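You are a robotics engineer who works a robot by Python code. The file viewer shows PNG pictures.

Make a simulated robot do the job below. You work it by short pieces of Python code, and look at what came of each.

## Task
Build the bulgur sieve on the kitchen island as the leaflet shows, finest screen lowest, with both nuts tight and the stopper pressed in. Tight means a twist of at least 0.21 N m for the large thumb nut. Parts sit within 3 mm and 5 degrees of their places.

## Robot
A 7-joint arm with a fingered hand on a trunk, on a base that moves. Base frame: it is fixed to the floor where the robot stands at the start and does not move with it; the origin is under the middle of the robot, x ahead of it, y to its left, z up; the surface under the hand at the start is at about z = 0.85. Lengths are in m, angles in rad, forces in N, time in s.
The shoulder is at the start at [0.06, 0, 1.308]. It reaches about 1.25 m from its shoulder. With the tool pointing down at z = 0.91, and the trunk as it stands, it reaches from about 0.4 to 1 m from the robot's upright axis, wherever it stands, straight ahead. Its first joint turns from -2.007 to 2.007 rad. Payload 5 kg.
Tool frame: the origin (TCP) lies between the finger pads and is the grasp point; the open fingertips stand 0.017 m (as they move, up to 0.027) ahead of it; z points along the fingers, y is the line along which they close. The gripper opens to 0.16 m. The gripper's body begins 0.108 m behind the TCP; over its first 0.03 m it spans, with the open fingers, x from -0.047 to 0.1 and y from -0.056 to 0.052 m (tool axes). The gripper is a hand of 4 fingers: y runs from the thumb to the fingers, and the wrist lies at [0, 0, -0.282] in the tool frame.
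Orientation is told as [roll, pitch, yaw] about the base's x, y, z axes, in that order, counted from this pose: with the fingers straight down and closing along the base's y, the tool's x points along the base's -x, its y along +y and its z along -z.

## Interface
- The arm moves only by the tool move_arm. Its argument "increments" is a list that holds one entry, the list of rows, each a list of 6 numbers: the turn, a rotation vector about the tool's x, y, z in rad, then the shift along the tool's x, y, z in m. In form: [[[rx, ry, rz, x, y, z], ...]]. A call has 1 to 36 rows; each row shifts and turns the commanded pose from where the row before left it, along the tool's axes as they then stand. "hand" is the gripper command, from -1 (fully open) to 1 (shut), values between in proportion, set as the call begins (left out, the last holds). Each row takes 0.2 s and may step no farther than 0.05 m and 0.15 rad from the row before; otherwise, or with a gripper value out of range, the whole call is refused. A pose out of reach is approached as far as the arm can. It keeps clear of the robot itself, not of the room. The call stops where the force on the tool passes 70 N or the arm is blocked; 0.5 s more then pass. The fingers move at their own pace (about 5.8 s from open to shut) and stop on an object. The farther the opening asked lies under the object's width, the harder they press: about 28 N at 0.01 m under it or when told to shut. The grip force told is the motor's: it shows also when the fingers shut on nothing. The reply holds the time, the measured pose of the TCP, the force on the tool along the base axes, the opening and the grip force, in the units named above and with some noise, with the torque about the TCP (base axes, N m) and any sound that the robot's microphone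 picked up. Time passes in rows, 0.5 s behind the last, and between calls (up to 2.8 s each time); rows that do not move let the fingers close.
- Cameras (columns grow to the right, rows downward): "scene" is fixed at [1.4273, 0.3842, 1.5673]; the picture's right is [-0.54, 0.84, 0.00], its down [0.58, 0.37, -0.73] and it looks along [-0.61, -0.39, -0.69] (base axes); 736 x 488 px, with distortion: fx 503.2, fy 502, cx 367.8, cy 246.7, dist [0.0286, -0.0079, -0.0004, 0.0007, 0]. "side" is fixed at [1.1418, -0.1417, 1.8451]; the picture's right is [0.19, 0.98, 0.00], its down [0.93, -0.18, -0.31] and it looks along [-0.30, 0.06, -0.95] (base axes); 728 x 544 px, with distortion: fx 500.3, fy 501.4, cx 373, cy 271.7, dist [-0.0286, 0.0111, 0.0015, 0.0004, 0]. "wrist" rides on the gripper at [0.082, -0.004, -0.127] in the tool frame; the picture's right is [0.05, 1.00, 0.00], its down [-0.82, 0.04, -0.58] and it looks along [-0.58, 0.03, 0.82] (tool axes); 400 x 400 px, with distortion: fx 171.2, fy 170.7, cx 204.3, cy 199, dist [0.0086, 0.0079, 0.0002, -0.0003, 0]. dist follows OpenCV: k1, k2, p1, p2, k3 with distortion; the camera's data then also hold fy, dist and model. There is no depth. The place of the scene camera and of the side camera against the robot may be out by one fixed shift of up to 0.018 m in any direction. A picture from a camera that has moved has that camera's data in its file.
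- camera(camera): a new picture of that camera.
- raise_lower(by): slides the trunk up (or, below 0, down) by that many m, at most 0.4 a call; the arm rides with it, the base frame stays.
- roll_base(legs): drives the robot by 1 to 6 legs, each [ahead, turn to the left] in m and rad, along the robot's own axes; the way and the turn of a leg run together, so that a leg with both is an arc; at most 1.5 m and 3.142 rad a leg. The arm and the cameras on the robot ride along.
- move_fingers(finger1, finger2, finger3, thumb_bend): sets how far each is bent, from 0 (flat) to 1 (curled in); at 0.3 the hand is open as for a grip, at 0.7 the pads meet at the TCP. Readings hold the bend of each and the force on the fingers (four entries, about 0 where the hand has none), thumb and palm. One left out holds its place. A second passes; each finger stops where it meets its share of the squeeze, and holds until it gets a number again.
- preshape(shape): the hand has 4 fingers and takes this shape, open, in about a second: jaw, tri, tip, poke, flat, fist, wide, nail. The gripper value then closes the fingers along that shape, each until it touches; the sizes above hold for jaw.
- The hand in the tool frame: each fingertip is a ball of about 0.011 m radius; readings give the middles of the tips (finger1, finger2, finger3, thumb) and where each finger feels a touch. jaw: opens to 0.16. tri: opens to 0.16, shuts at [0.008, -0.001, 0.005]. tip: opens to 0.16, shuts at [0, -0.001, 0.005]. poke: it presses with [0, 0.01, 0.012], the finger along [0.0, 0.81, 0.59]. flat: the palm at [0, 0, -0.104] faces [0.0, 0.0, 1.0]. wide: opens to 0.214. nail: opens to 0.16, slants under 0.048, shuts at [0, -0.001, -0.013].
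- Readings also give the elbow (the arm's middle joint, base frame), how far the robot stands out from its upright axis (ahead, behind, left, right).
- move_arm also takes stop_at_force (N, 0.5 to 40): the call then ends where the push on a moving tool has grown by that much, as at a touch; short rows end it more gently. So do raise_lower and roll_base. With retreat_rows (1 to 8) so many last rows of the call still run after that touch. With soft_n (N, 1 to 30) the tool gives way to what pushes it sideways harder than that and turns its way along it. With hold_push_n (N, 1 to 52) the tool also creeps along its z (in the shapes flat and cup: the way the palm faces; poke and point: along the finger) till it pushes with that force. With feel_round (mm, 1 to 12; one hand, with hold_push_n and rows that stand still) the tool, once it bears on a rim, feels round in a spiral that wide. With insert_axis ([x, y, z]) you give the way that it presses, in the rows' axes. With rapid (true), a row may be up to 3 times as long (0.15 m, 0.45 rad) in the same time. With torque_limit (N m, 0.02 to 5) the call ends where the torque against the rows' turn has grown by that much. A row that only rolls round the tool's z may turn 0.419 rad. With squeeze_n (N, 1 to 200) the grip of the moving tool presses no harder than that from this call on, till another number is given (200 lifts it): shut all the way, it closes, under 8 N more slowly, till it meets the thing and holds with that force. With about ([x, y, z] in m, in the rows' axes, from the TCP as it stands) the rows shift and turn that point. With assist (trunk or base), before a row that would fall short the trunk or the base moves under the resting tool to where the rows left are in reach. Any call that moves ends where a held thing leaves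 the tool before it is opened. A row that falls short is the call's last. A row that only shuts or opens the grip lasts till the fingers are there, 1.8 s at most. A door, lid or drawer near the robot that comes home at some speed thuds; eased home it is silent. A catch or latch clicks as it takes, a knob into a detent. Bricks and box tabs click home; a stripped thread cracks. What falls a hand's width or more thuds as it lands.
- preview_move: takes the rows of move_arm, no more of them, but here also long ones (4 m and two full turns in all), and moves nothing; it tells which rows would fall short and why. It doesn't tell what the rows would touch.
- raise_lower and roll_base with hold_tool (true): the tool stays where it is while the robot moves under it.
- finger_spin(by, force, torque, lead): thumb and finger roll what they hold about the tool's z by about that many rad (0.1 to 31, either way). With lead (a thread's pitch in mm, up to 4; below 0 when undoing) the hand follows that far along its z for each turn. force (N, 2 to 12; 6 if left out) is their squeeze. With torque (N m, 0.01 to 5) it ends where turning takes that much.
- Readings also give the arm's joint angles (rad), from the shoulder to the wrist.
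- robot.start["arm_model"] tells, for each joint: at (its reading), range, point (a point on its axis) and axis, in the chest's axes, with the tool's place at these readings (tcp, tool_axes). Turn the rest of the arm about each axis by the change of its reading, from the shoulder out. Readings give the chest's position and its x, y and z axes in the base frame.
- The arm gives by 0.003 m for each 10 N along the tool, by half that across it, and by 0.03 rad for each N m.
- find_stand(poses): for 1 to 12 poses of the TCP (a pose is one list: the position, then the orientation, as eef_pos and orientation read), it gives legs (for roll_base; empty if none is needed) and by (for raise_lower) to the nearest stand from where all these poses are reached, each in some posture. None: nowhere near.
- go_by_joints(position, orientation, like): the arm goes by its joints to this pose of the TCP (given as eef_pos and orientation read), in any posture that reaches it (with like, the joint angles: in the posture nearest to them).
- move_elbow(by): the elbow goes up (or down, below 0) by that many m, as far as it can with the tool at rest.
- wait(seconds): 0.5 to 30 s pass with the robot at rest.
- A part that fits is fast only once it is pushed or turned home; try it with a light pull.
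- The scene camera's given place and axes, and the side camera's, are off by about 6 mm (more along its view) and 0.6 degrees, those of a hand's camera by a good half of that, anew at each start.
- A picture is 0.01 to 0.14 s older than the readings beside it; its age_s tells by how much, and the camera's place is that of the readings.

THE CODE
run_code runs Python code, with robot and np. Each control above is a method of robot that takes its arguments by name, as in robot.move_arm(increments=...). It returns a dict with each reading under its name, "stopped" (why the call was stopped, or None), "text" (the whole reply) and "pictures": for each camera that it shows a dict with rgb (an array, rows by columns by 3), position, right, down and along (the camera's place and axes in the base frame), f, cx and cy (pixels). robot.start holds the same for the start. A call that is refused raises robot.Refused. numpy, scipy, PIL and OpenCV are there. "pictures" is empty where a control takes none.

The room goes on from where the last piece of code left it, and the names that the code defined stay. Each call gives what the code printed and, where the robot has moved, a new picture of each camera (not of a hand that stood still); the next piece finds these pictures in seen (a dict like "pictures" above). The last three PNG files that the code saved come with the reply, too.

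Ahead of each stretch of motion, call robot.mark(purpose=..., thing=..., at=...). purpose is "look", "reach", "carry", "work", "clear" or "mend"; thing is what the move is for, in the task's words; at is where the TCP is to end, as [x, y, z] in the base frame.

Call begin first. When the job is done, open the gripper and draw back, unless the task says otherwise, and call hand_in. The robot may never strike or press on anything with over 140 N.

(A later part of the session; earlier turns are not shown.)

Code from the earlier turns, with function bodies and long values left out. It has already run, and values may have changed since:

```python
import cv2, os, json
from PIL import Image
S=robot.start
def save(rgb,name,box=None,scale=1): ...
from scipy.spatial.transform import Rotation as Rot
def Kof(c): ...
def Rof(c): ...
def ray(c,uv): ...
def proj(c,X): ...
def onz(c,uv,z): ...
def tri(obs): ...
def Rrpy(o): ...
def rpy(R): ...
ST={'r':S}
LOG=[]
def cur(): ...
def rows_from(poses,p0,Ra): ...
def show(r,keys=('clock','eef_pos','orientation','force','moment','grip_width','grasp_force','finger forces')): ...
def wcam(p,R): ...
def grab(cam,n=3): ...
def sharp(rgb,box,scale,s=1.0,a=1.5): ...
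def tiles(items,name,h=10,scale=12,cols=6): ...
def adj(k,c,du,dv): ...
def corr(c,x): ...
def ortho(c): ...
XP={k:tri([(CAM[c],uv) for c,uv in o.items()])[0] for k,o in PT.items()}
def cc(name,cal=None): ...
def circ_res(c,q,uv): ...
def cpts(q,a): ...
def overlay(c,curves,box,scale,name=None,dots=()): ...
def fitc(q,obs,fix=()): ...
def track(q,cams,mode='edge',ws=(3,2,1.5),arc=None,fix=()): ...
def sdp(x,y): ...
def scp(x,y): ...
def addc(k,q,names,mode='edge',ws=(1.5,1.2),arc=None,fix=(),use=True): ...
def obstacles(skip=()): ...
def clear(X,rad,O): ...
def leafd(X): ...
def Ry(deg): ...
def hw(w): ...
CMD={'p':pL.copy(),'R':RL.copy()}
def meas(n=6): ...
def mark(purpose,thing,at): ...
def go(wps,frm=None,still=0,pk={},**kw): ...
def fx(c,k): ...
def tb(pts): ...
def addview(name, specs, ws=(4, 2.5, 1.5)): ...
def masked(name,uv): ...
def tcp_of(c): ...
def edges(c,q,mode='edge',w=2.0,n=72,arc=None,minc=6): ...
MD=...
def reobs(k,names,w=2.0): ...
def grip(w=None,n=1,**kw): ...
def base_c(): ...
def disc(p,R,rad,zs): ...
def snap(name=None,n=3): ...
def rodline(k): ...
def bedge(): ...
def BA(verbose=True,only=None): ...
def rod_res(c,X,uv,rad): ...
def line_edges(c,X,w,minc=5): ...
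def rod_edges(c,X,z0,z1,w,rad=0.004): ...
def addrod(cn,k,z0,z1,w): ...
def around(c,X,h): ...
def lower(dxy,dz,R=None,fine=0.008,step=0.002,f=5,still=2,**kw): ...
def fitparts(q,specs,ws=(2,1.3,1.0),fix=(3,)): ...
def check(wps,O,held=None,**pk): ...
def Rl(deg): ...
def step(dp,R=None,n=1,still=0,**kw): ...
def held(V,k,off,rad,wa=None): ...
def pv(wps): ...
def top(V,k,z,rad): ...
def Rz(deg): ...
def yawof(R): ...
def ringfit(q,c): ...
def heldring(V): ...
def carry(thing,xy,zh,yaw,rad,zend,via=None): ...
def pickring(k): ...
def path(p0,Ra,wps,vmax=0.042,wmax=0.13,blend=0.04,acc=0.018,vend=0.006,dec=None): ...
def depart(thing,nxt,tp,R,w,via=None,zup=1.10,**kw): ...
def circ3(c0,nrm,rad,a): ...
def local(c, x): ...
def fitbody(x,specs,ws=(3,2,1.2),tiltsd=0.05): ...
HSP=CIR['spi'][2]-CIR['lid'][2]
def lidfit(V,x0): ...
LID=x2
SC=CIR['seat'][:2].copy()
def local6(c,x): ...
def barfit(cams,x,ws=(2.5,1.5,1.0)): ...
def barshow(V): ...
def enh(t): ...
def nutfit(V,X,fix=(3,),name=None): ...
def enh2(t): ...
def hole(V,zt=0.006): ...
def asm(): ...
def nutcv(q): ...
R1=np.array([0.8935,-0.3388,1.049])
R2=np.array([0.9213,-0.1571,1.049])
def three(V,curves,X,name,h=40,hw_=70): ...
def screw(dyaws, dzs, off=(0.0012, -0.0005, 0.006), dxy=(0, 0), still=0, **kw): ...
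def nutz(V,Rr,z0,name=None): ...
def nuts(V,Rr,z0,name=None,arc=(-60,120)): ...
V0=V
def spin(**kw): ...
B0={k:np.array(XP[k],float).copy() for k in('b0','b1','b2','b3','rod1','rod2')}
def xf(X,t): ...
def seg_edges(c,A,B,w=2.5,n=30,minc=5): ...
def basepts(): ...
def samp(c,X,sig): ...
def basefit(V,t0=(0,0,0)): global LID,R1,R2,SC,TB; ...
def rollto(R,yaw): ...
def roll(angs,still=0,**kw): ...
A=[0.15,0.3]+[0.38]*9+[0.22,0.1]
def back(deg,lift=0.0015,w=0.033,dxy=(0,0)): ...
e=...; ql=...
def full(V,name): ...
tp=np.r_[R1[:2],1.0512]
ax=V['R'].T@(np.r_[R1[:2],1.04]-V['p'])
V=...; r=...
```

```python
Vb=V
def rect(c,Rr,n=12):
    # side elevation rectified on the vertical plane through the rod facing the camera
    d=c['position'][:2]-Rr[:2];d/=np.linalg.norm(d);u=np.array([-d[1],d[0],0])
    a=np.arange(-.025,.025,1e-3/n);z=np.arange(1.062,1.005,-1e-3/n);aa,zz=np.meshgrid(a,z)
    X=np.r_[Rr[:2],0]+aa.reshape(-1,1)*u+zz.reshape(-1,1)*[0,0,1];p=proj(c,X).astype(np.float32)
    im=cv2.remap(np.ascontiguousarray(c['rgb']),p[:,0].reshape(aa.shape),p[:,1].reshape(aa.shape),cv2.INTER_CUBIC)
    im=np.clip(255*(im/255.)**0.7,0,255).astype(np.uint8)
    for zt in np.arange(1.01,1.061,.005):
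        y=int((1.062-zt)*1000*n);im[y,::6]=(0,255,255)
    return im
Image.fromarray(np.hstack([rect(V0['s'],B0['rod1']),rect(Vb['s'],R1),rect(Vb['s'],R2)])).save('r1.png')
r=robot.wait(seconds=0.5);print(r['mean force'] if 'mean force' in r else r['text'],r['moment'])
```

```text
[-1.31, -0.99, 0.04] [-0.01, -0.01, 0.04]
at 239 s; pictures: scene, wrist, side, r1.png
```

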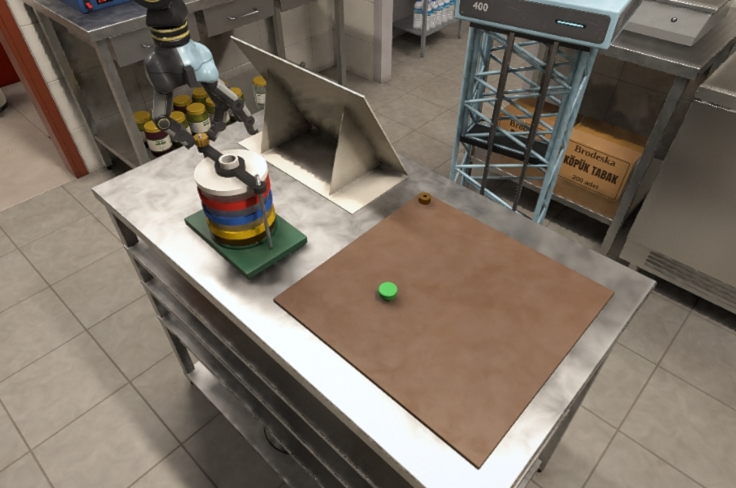

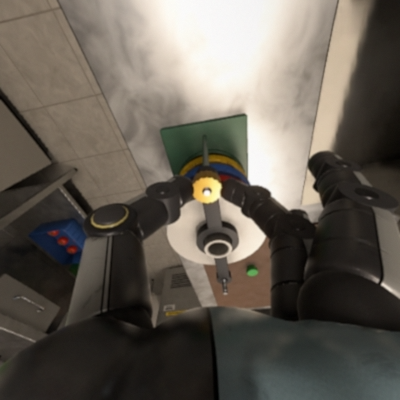

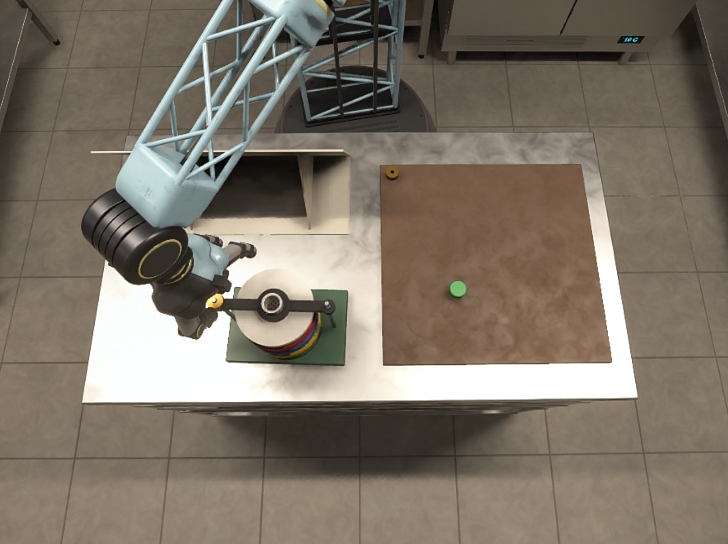

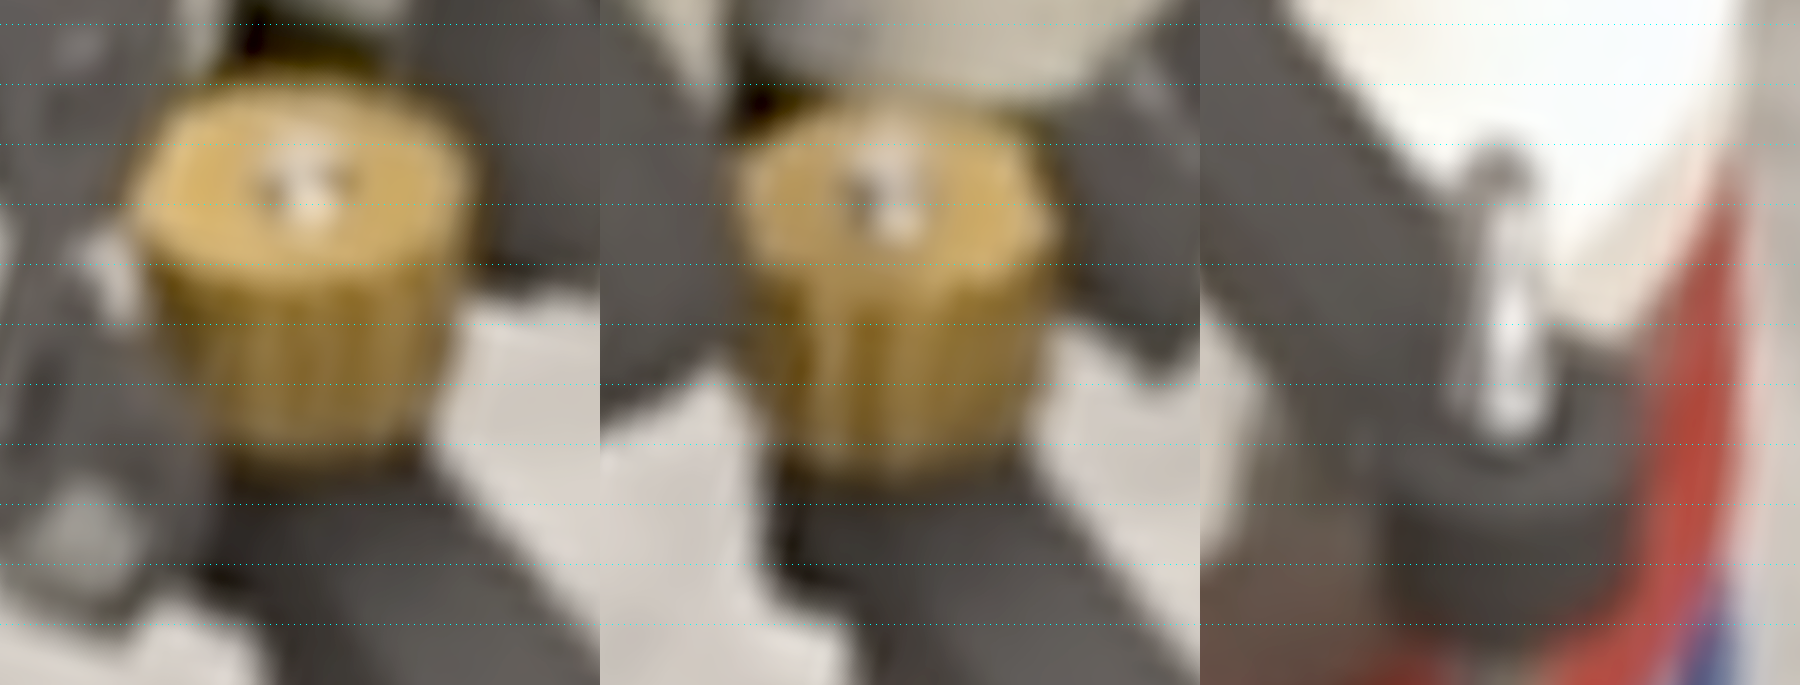

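```python
def back(deg,lift=0.005,z=None,w=0.034,dxy=(0,0)):
    tot=np.radians(deg);n=max(int(np.ceil((tot-0.42)/0.41)),0)
    ang=np.array([0.24]+[0.41]*n+[0.18]);e=0.12;ang*=(tot-2*e)/ang.sum()
    p0,Ra=CMD['p'].copy(),CMD['R'].copy();z=p0[2] if z is None else z
    rz=lambda a:Ra@Rot.from_rotvec([0,0,-a]).as_matrix()
    p1=p0+[0,0,lift];p2=np.r_[p0[:2]+dxy,z]
    rows=[[0.]*6]+rows_from([(p1,rz(e))],p0,Ra)+[[0,0,-float(a),0,0,0] for a in ang]+rows_from([(p2,rz(tot))],p1,rz(tot-e))
    r=robot.move_arm(increments=[rows],hand=hw(w));ST['r']=r;LOG.append(r);show(r)
    print('  ',[l for l in r['text'].split('\n') if l.split(':')[0] not in S])
    CMD['p']=p2;CMD['R']=rz(tot);assert not r['stopped'];return r
def stroke(Rr,z,zn,deg=240,sq=9,lim=0.10,name='n13.png'):
    global V
    back(deg,z=z)
    V=snap();basefit(V,TB);Rr=XP[Rr];ax=V['R'].T@(np.r_[Rr[:2],1.044]-V['p']);print('axis in tool',ax)
    if np.hypot(ax[0],ax[1]+0.0005)>0.0025 or V['p'][2]<z-0.0015: return None
    r=grip(squeeze_n=sq)
    if r['grip_width']<0.018: return None
    r=roll(A,torque_limit=lim)
    V=snap();basefit(V,TB);print('axis in tool',V['R'].T@(np.r_[Rr[:2],1.044]-V['p']));nuts(V,Rr,zn,name);return r
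r=stroke('rod1',1.0497,1.044)
```

```text
stopped: None | clock=243.0 | eef_pos=[0.8781, -0.3431, 1.0502] | orientation=[-0.004, 0.003, -0.94] | force=[0.6, -0.7, -0.5] | moment=[0.01, 0.02, 0.01] | grip_width=0.0334 | grasp_force=0.1 | finger forces=[0.0, 0.0, 0.0, 0.0, 0.1, 0.1]
   ["joints allow a turn about the tool's z of: [4.712, -2.443]"]
tcp by camera [ 0.8788 -0.3436  1.0501] [-0.0023  0.0053 -0.9399]
base moved [-7.9544 -6.1267] -3.4830186683124573 res 0.025560856 R1 [ 0.8801 -0.3439  1.0488] R2 [ 0.9188 -0.1642  1.0488]
axis in tool [-0.0011  0.0009  0.0061]
stopped: None | clock=244.3 | eef_pos=[0.8777, -0.3432, 1.0501] | orientation=[-0.004, 0.005, -0.943] | force=[0.0, 0.0, -0.1] | moment=[0.0, 0.03, -0.03] | grip_width=0.0222 | grasp_force=9.2 | finger forces=[0.0, 8.2, 0.1, 0.0, 8.6, 0.0]
  tips [[0.0304, 0.111, -0.0021], [-0.0011, 0.021, 0.0061], [-0.0295, 0.1111, -0.0044], [0.0003, -0.024, 0.0049]] [0.13, 0.65, 0.13, 0.64]
   ['mean force: [-0.35, -0.01, -0.03]', 'touch: [-, [-0.0001, 0.0132, 0.0055], -, [-0.0019, -0.0131, 0.0045]]']
stopped: None | clock=247.5 | eef_pos=[0.8801, -0.3455, 1.05] | orientation=[0.005, 0.001, 1.146] | force=[-0.9, -4.1, -0.2] | moment=[0.0, 0.05, 0.04] | grip_width=0.0213 | grasp_force=8.5 | finger forces=[0.0, 7.6, 0.1, 0.1, 8.7, 0.1]
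   ['touch: [-, [0.0018, 0.0143, 0.0065], -, [-0.0004, -0.0125, 0.0041]]', "joints allow a turn about the tool's z of: [0.524, -6.283]"] [[0.0297, 0.1013, 0.0017], [-0.0002, 0.0216, 0.0065], [-0.0298, 0.0945, 0.004], [0.0001, -0.0227, 0.0044]] [-0.019, 1.089, -0.85, 1.314, 0.838, 1.112, 2.635]
  err [-0.0005 -0.0025  0.0003] yaw 65.66096332199234
tcp by camera [ 0.8804 -0.344   1.0497] [ 0.0073 -0.0026  1.1474]
base moved [-7.9698 -6.1056] -3.5158579326485295 res 0.037894726 R1 [ 0.88   -0.3439  1.0488] R2 [ 0.9189 -0.1642  1.0488]
axis in tool [0.0001 0.0003 0.0057]
scene nut top [ 0.8801 -0.3439  1.0436  0.013 ] 0.2
at 247 s; pictures: scene, wrist, side
```

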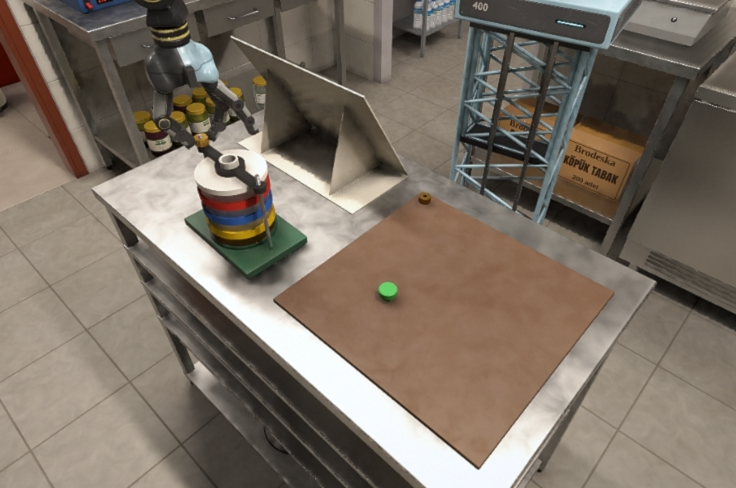

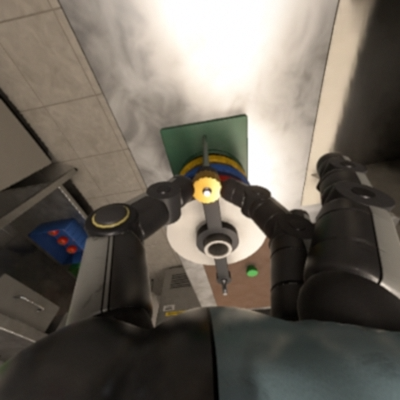

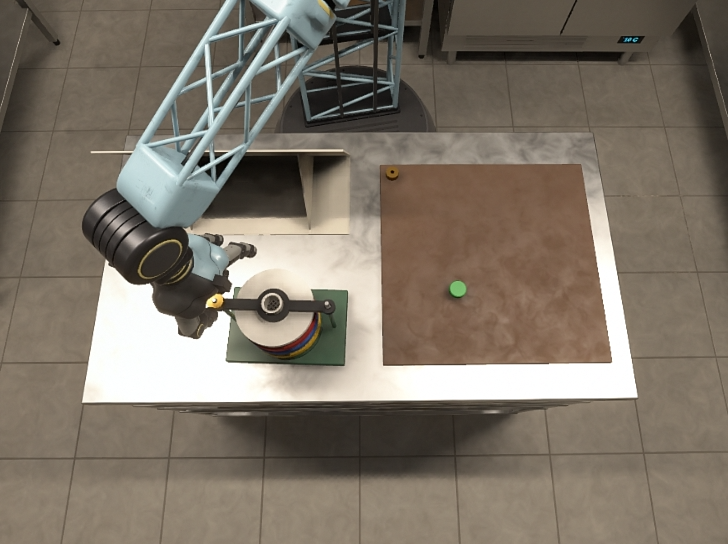

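```python
r=stroke('rod1',1.0488,1.0428)
Image.fromarray(np.hstack([rect(Vb['s'],R1),rect(V['s'],R1),rect(V['s'],R2)])).save('r1.png')
```

```text
stopped: None | clock=252.0 | eef_pos=[0.8808, -0.344, 1.0491] | orientation=[-0.004, 0.004, -0.942] | force=[-0.7, -0.1, -0.4] | moment=[-0.01, 0.01, 0.01] | grip_width=0.0322 | grasp_force=0.0 | finger forces=[0.0, 0.1, 0.1, 0.1, 0.0, 0.0]
   ["joints allow a turn about the tool's z of: [4.712, -2.443]"]
tcp by camera [ 0.8812 -0.3436  1.0502] [-0.0013  0.0033 -0.9388]
base moved [-7.9642 -6.1398] -3.4848273996296775 res 0.02543354 R1 [ 0.8801 -0.3439  1.0488] R2 [ 0.9188 -0.1642  1.0488]
axis in tool [ 0.0004 -0.0011  0.0062]
stopped: None | clock=253.4 | eef_pos=[0.8802, -0.3443, 1.0481] | orientation=[-0.004, 0.003, -0.943] | force=[-1.5, -1.6, -0.8] | moment=[-0.05, 0.0, 0.0] | grip_width=0.0215 | grasp_force=8.9 | finger forces=[0.1, 7.3, 0.1, 0.0, 9.4, 0.0]
  tips [[0.03, 0.1106, -0.0037], [0.0002, 0.0217, 0.0069], [-0.0301, 0.1139, -0.0061], [-0.0004, -0.0241, 0.0041]] [0.13, 0.65, 0.12, 0.64]
   ['mean force: [-0.81, -0.66, -0.02]', 'touch: [-, [-0.001, 0.0131, 0.0059], -, [0.0011, -0.0138, 0.0038]]']
stopped: None | clock=256.6 | eef_pos=[0.88, -0.3446, 1.0487] | orientation=[0.005, -0.002, 1.142] | force=[-1.3, -1.3, 0.1] | moment=[0.03, -0.01, 0.01] | grip_width=0.0206 | grasp_force=9.1 | finger forces=[0.0, 8.8, 0.0, 0.0, 8.3, 0.0]
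   ['touch: [-, [-0.0009, 0.0143, 0.0054], -, [0.0008, -0.0134, 0.0046]]', "joints allow a turn about the tool's z of: [0.524, -6.283]"] [[0.0301, 0.0951, 0.0046], [-0.0003, 0.0214, 0.0057], [-0.0304, 0.0956, 0.0035], [-0.0008, -0.0227, 0.0038]] [-0.017, 1.086, -0.841, 1.318, 0.833, 1.103, 2.644]
  err [-0.0006 -0.0016 -0.0001] yaw 65.43178020394001
tcp by camera [ 0.8814 -0.3433  1.0478] [ 0.0055 -0.002   1.1411]
base moved [-7.9812 -6.1222] -3.522345948510293 res 0.03701067 R1 [ 0.88   -0.3439  1.0488] R2 [ 0.9189 -0.1642  1.0488]
axis in tool [0.0011 0.0009 0.0038]
scene nut top [ 0.8801 -0.3439  1.0428  0.013 ] 0.1
at 257 s; pictures: scene, wrist, side, r1.png
```

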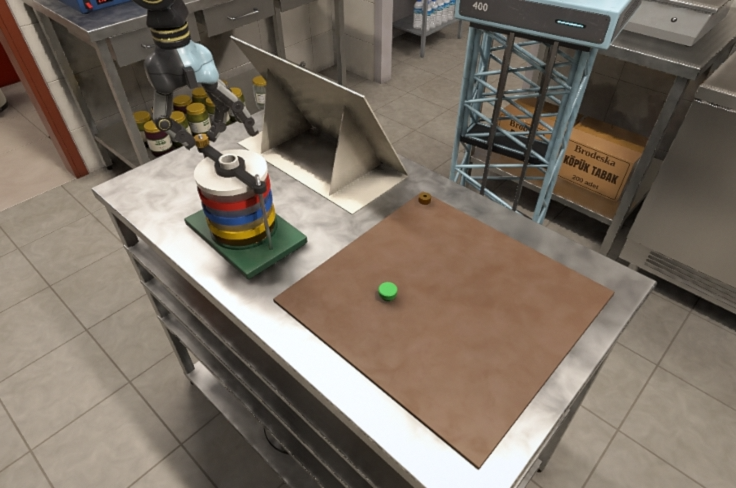

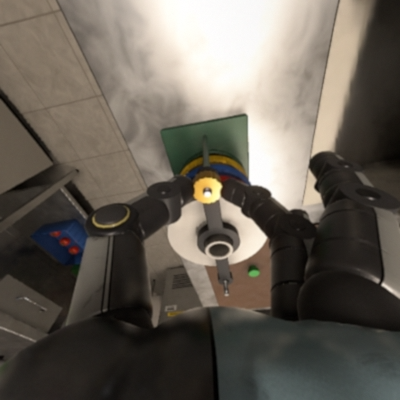

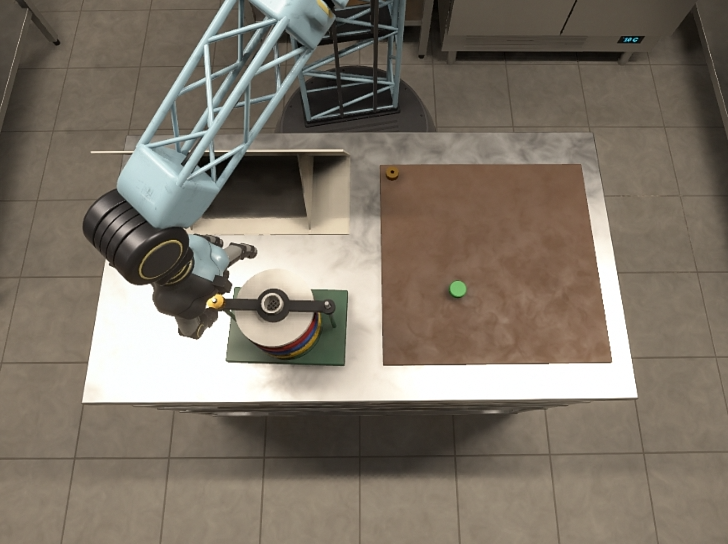

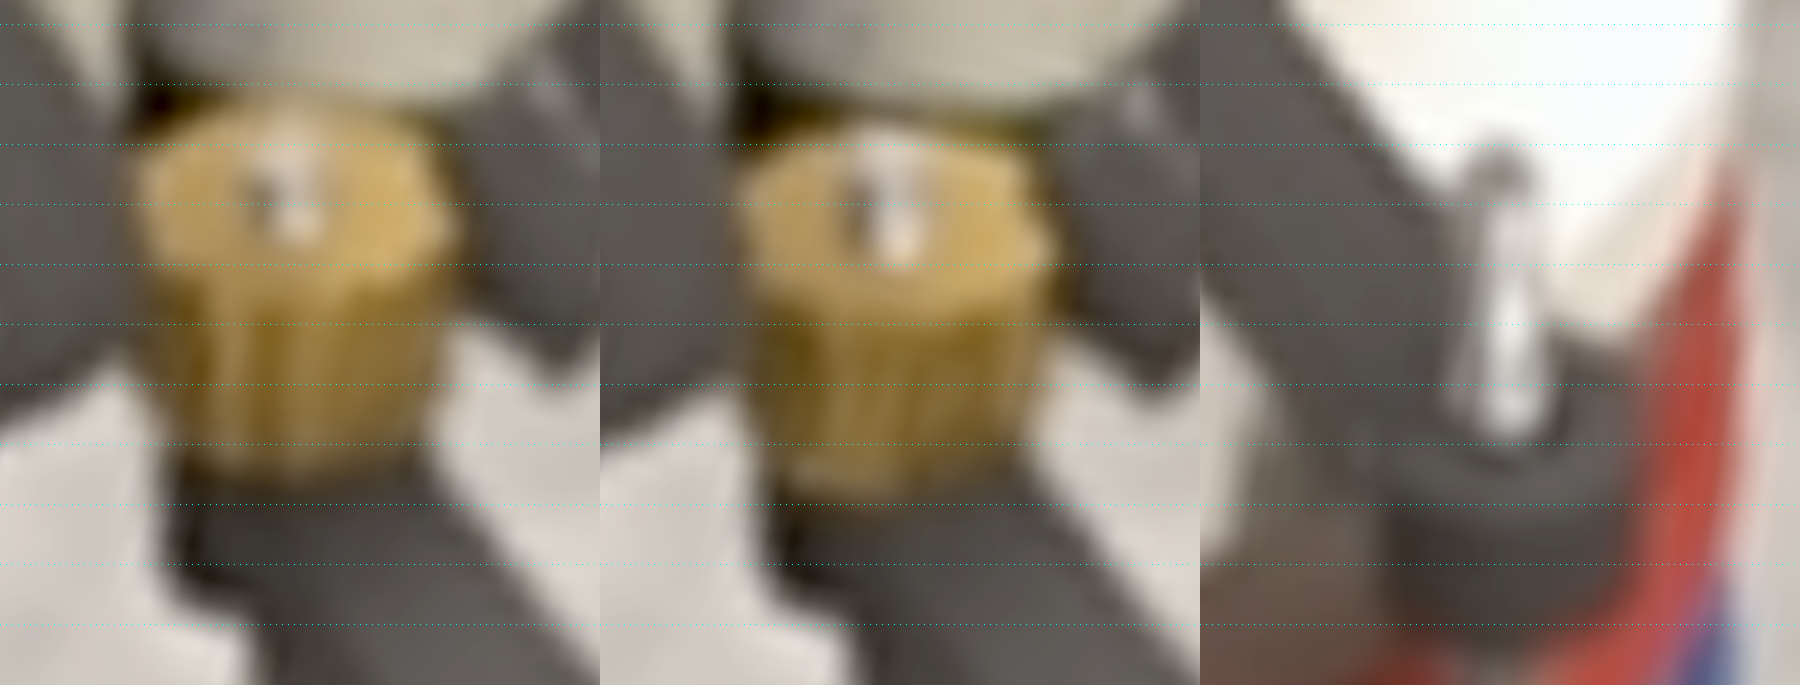

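```python
r=stroke('rod1',1.0484,1.042)
Image.fromarray(np.hstack([rect(Vb['s'],R1),rect(V['s'],R1),rect(V['s'],R2)])).save('r1.png')
```

```text
stopped: None | clock=261.0 | eef_pos=[0.8791, -0.3442, 1.0478] | orientation=[-0.005, 0.003, -0.944] | force=[-0.7, 0.1, 0.1] | moment=[-0.03, 0.02, 0.01] | grip_width=0.0338 | grasp_force=0.0 | finger forces=[0.0, 0.0, 0.0, 0.0, 0.0, 0.0]
   ["joints allow a turn about the tool's z of: [4.712, -2.443]"]
tcp by camera [ 0.8805 -0.3434  1.0483] [-0.0036  0.0001 -0.9424]
base moved [-8.0066 -6.1299] -3.4901221895843806 res 0.026230574 R1 [ 0.88   -0.3439  1.0488] R2 [ 0.9188 -0.1642  1.0488]
axis in tool [-0.0001 -0.0006  0.0043]
stopped: None | clock=262.4 | eef_pos=[0.88, -0.3441, 1.0494] | orientation=[-0.004, 0.002, -0.947] | force=[0.4, -0.1, 0.2] | moment=[0.02, 0.01, 0.03] | grip_width=0.0253 | grasp_force=9.2 | finger forces=[0.1, 7.2, 0.0, 0.0, 6.9, 0.0]
  tips [[0.0299, 0.1118, -0.0038], [0.0003, 0.0222, 0.0064], [-0.0302, 0.1097, -0.0027], [0.0007, -0.0251, 0.0039]] [0.12, 0.65, 0.14, 0.63]
   ['mean force: [0.14, -0.06, -0.03]', 'touch: [-, [0.0, 0.0123, 0.0055], -, [0.0012, -0.0152, 0.0046]]']
stopped: None | clock=265.7 | eef_pos=[0.8793, -0.3442, 1.0491] | orientation=[0.008, -0.004, 1.146] | force=[-2.0, 0.8, 1.6] | moment=[-0.02, 0.02, 0.03] | grip_width=0.0239 | grasp_force=3.9 | finger forces=[0.0, 6.2, 0.0, 0.1, 5.1, 0.0]
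   ['touch: [-, [0.0025, 0.014, 0.0057], -, [-0.0002, -0.014, 0.0037]]', "joints allow a turn about the tool's z of: [0.524, -6.283]"] [[0.0295, 0.0953, 0.0037], [0.0003, 0.0222, 0.0064], [-0.0305, 0.0936, 0.0045], [0.001, -0.0241, 0.004]] [-0.023, 1.096, -0.86, 1.312, 0.852, 1.119, 2.63]
  err [-0.0013 -0.0012  0.0007] yaw 65.66096332199234
tcp by camera [ 0.8808 -0.3424  1.0474] [ 0.0091 -0.0054  1.1466]
base moved [-7.973  -6.1094] -3.5280337625523934 res 0.036712646 R1 [ 0.88   -0.3439  1.0488] R2 [ 0.9189 -0.1642  1.0488]
axis in tool [0.0017 0.0001 0.0034]
scene nut top [ 0.88   -0.3439  1.0419  0.013 ] 0.19
at 266 s; pictures: scene, wrist, side, r1.png
```

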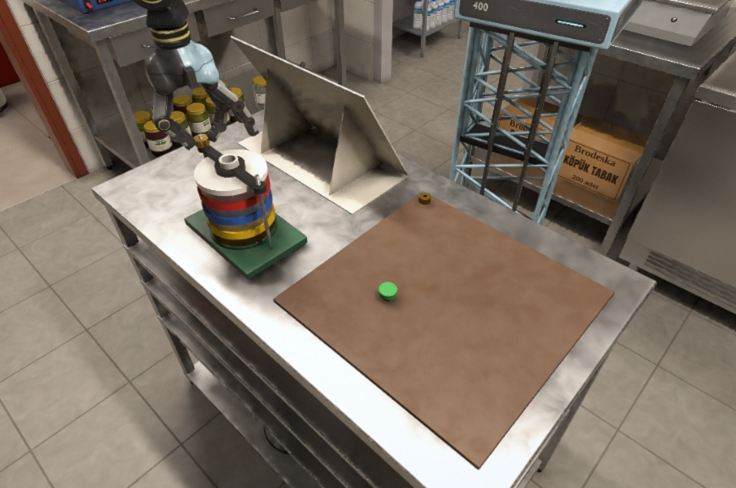

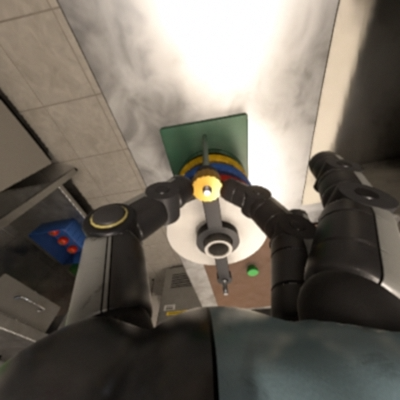

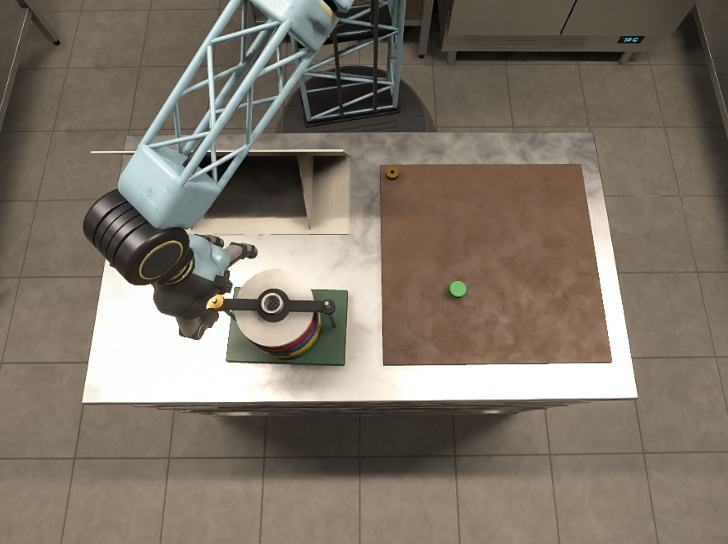

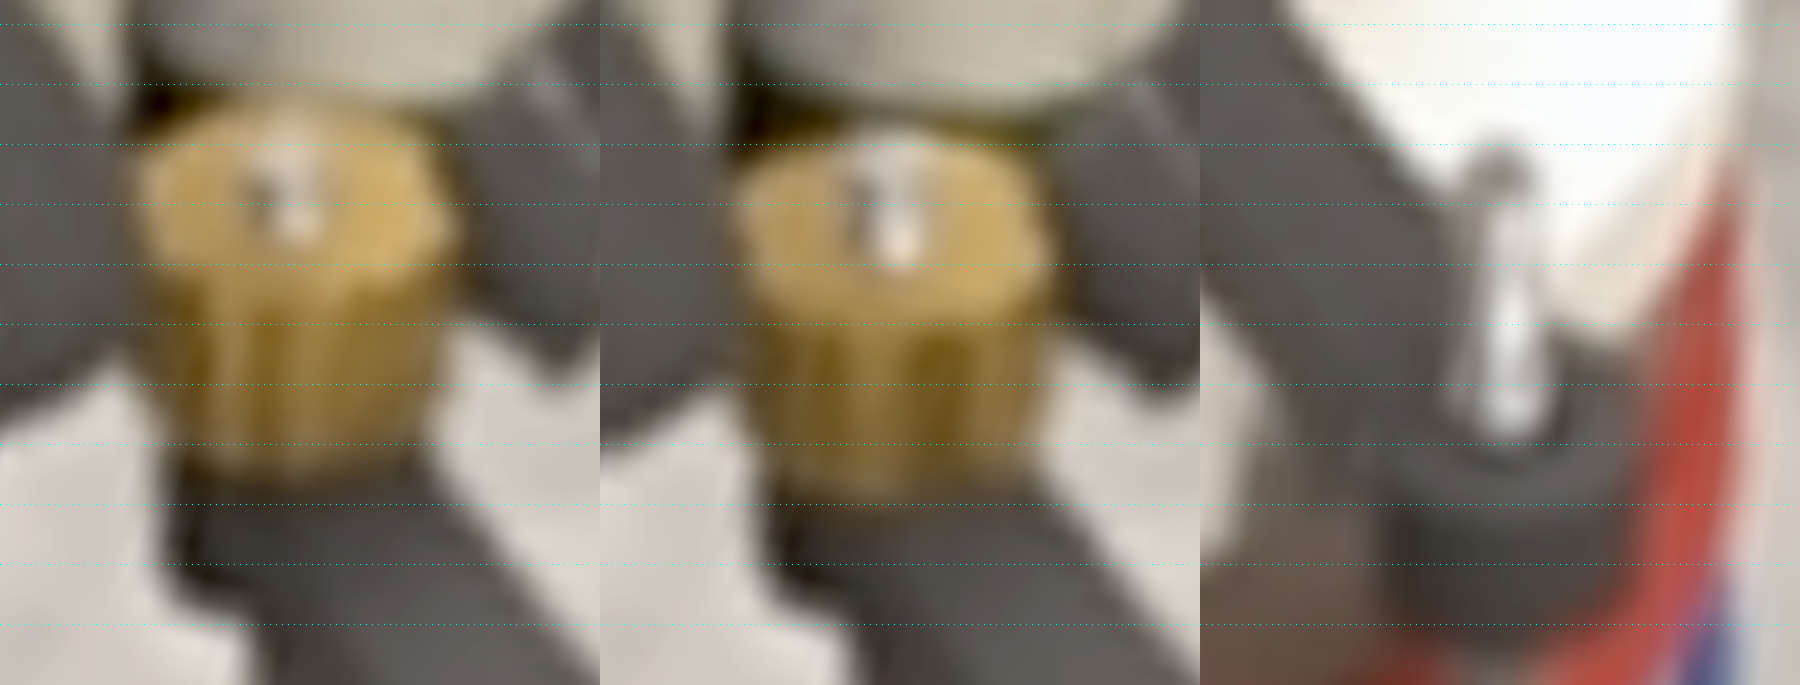

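```python
def low(rod,yaw,z,w=0.034,n=None):
    # open, wind back to this yaw and sink to z, centred on the rod
    global V
    p0,Ra=CMD['p'].copy(),CMD['R'].copy();tot=np.radians((yaw-yawof(Ra))%360);rz=lambda a:Ra@Rot.from_rotvec([0,0,-a]).as_matrix()
    p1=np.r_[p0[:2],z];e=0.13 if abs(z-p0[2])>1e-4 else 0
    n=int(np.ceil((tot-e)/0.33));ang=np.ones(n);ang[-1]=0.6;ang*=(tot-e)/ang.sum()
    rows=[[0.]*6]+(rows_from([(p1,rz(e))],p0,Ra) if e else [])+[[0,0,-float(a),0,0,0] for a in ang]
    r=robot.move_arm(increments=[rows],hand=hw(w));ST['r']=r;LOG.append(r);show(r)
    print('  ',[l for l in r['text'].split('\n') if l.split(':')[0] not in S])
    CMD['p']=p1;CMD['R']=rz(tot);assert not r['stopped']
    V=snap();basefit(V,TB);ax=V['R'].T@(np.r_[XP[rod][:2],1.037]-V['p']);print('axis in tool',ax);return ax
mark('work','thumb nut',np.r_[R1[:2],1.042])
ax=low('rod1',-236,1.042)
if np.hypot(ax[0],ax[1])<0.0025:
    r=grip(squeeze_n=22)
    r=roll([0.12]*12,torque_limit=0.27)
    V=snap();basefit(V,TB);print('axis in tool',V['R'].T@(np.r_[R1[:2],1.037]-V['p']));nuts(V,R1,1.0416,'n13.png')
    Image.fromarray(np.hstack([rect(Vb['s'],R1),rect(V['s'],R1),rect(V['s'],R2)])).save('r1.png')
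```

```text
stopped: None | clock=268.8 | eef_pos=[0.8792, -0.344, 1.0409] | orientation=[0.005, -0.005, 2.162] | force=[0.2, 0.3, -0.3] | moment=[0.0, -0.02, 0.01] | grip_width=0.0326 | grasp_force=0.0 | finger forces=[0.1, 0.1, 0.1, 0.0, 0.0, 0.0]
   ["joints allow a turn about the tool's z of: [1.396, -5.585]"]
tcp by camera [ 0.8808 -0.3433  1.0406] [ 0.0062 -0.0061  2.1624]
base moved [-7.8899 -6.0966] -3.54698126873423 res 0.034726143 R1 [ 0.8801 -0.3439  1.0488] R2 [ 0.919  -0.1642  1.0488]
axis in tool [0.0001 0.0009 0.0036]
stopped: None | clock=270.1 | eef_pos=[0.879, -0.3443, 1.0411] | orientation=[0.005, -0.005, 2.162] | force=[0.0, -1.9, 0.7] | moment=[-0.02, -0.02, 0.0] | grip_width=0.0228 | grasp_force=10.2 | finger forces=[0.1, 8.5, 0.0, 0.0, 8.0, 0.1]
  tips [[0.0308, 0.1113, -0.0044], [0.0003, 0.0211, 0.0062], [-0.0303, 0.1124, -0.0051], [0.0001, -0.0238, 0.0039]] [0.13, 0.65, 0.13, 0.64]
   ['mean force: [-0.08, -0.2, 0.31]', 'touch: [-, [-0.0003, 0.0132, 0.0062], -, [-0.0014, -0.0137, 0.0044]]']
stopped: None | clock=273.1 | eef_pos=[0.8795, -0.3444, 1.0404] | orientation=[0.009, 0.001, 0.724] | force=[0.0, 1.4, -0.3] | moment=[0.01, 0.01, 0.05] | grip_width=0.0232 | grasp_force=10.2 | finger forces=[0.0, 17.2, 0.1, 0.0, 16.3, 0.0]
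   ['touch: [-, [-0.0002, 0.0125, 0.0058], -, [0.0007, -0.0136, 0.0033]]', "joints allow a turn about the tool's z of: [0.0, -6.283]"] [[0.0305, 0.0941, 0.0042], [0.0003, 0.0211, 0.0062], [-0.0308, 0.0939, 0.0048], [0.0002, -0.0242, 0.0031]] [-0.058, 1.147, -0.946, 1.312, 0.946, 1.157, 3.009]
  err [-0.0011 -0.0014 -0.0016] yaw 41.4821443674716
tcp by camera [ 0.8809 -0.3437  1.0405] [ 0.0116 -0.0014  0.725 ]
base moved [-7.7941 -6.1481] -3.5155733529833006 res 0.031028748 R1 [ 0.8802 -0.3439  1.0488] R2 [ 0.919  -0.1643  1.0488]
axis in tool [0.0006 0.0003 0.0035]
scene nut top [ 0.8802 -0.3439  1.0416  0.013 ] 0.11
at 273 s; pictures: scene, wrist, side, r1.png
```

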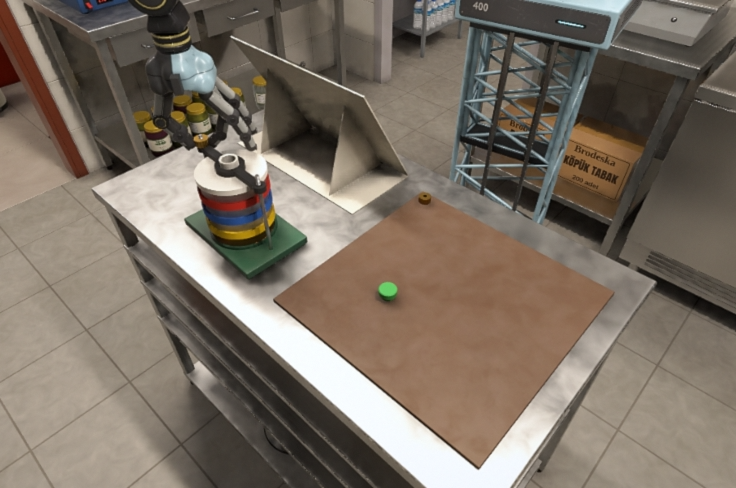

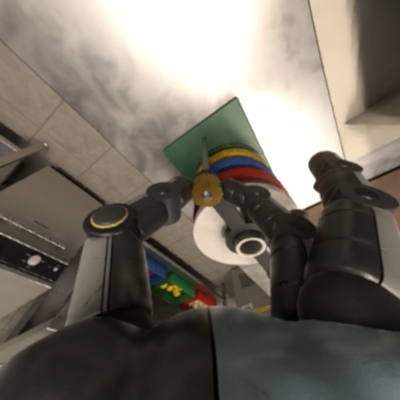

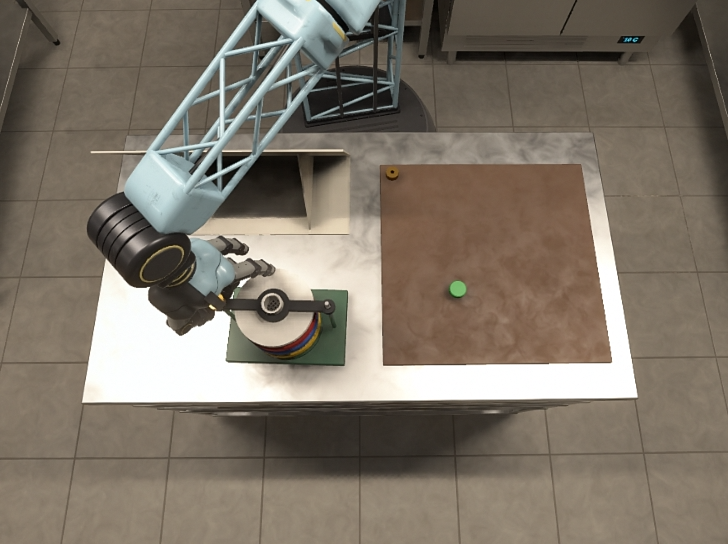

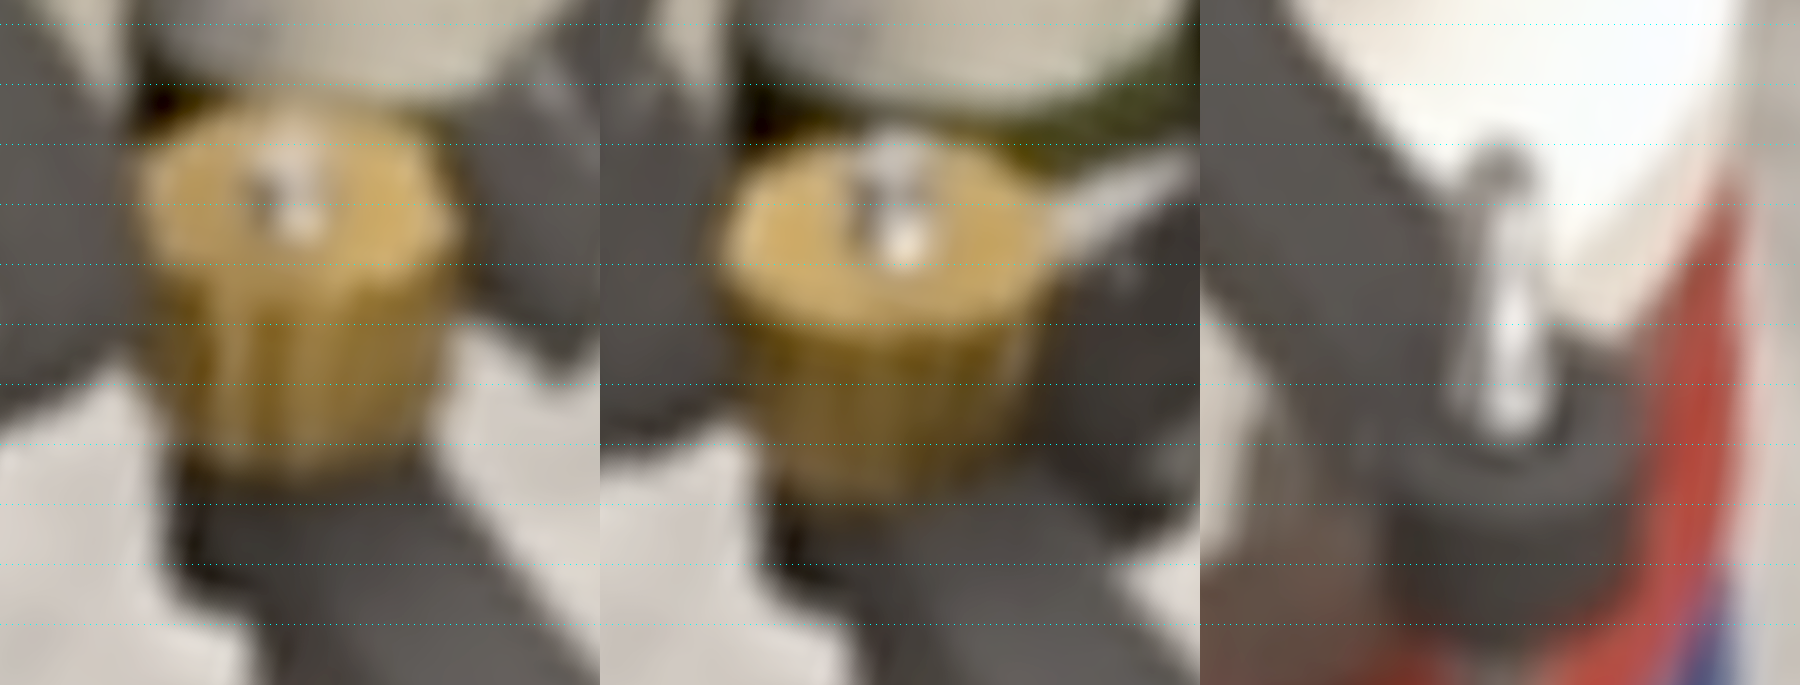

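```python
def short(rod,yaw,z,angs,lim=0.27,sq=22,zn=1.0412):
    global V
    ax=low(rod,yaw,z,w=0.032);Rr=XP[rod]
    if np.hypot(ax[0],ax[1])>0.0025: return None
    r=grip(squeeze_n=sq)
    r=roll(angs,torque_limit=lim)
    V=snap();basefit(V,TB);Rr=XP[rod];print('axis in tool',V['R'].T@(np.r_[Rr[:2],1.037]-V['p']))
    try: nuts(V,Rr,zn,'n13.png')
    except Exception as e: print(e)
    Image.fromarray(np.hstack([rect(Vb['s'],R1),rect(V['s'],R1),rect(V['s'],R2)])).save('r1.png');return r
r=short('rod1',-231,1.042,[0.125]*12)
```

```text
stopped: None | clock=275.3 | eef_pos=[0.8786, -0.3441, 1.0412] | orientation=[0.005, -0.006, 2.257] | force=[0.5, -0.4, 1.0] | moment=[-0.04, -0.02, 0.0] | grip_width=0.0319 | grasp_force=0.1 | finger forces=[0.1, 0.0, 0.1, 0.1, 0.2, 0.0]
   ['touch: [-, -, -, [-0.0086, -0.0236, 0.012]]', "joints allow a turn about the tool's z of: [1.571, -5.585]"]
tcp by camera [ 0.8808 -0.3429  1.0409] [ 0.0068 -0.0054  2.2552]
base moved [-7.8547 -6.127 ] -3.543712784431052 res 0.034272194 R1 [ 0.8801 -0.3439  1.0488] R2 [ 0.919  -0.1643  1.0488]
axis in tool [0.0004 0.0011 0.0039]
stopped: None | clock=276.9 | eef_pos=[0.879, -0.3439, 1.0409] | orientation=[0.006, -0.005, 2.249] | force=[2.0, -1.0, 0.4] | moment=[0.0, -0.02, -0.05] | grip_width=0.0239 | grasp_force=22.1 | finger forces=[0.0, 18.1, 0.0, 0.0, 20.8, 0.0]
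  tips [[0.03, 0.1121, -0.0041], [-0.0002, 0.0223, 0.0046], [-0.0299, 0.1084, -0.0018], [0.0003, -0.0219, 0.0034]] [0.14, 0.65, 0.15, 0.65]
   ['mean force: [1.65, 0.21, 0.72]', 'touch: [-, [0.0015, 0.0149, 0.0046], -, [-0.0021, -0.0134, 0.0045]]']
stopped: None | clock=279.7 | eef_pos=[0.8798, -0.345, 1.0407] | orientation=[0.008, -0.003, 0.752] | force=[2.6, -2.2, -0.2] | moment=[-0.02, -0.04, 0.02] | grip_width=0.0236 | grasp_force=21.8 | finger forces=[0.0, 17.7, 0.0, 0.0, 21.1, 0.0]
   ['touch: [-, [0.0014, 0.0134, 0.0052], -, [-0.0021, -0.013, 0.0033]]', "joints allow a turn about the tool's z of: [0.0, -6.283]"] [[0.0298, 0.0959, 0.0038], [0.0005, 0.0213, 0.0052], [-0.0299, 0.099, 0.004], [0.0012, -0.023, 0.0036]] [-0.052, 1.138, -0.932, 1.316, 0.932, 1.145, 2.986]
  err [-0.0008 -0.002  -0.0013] yaw 43.08642619383791
tcp by camera [ 0.8809 -0.3452  1.0415] [ 0.0082 -0.0015  0.7529]
base moved [-7.7934 -6.1555] -3.5120167917091663 res 0.030864477 R1 [ 0.8802 -0.3439  1.0488] R2 [ 0.919  -0.1643  1.0488]
axis in tool [-0.0004  0.0014  0.0045]
scene nut top [ 0.8802 -0.3439  1.0415  0.013 ] 0.11
at 280 s; pictures: scene, wrist, side, r1.png
```

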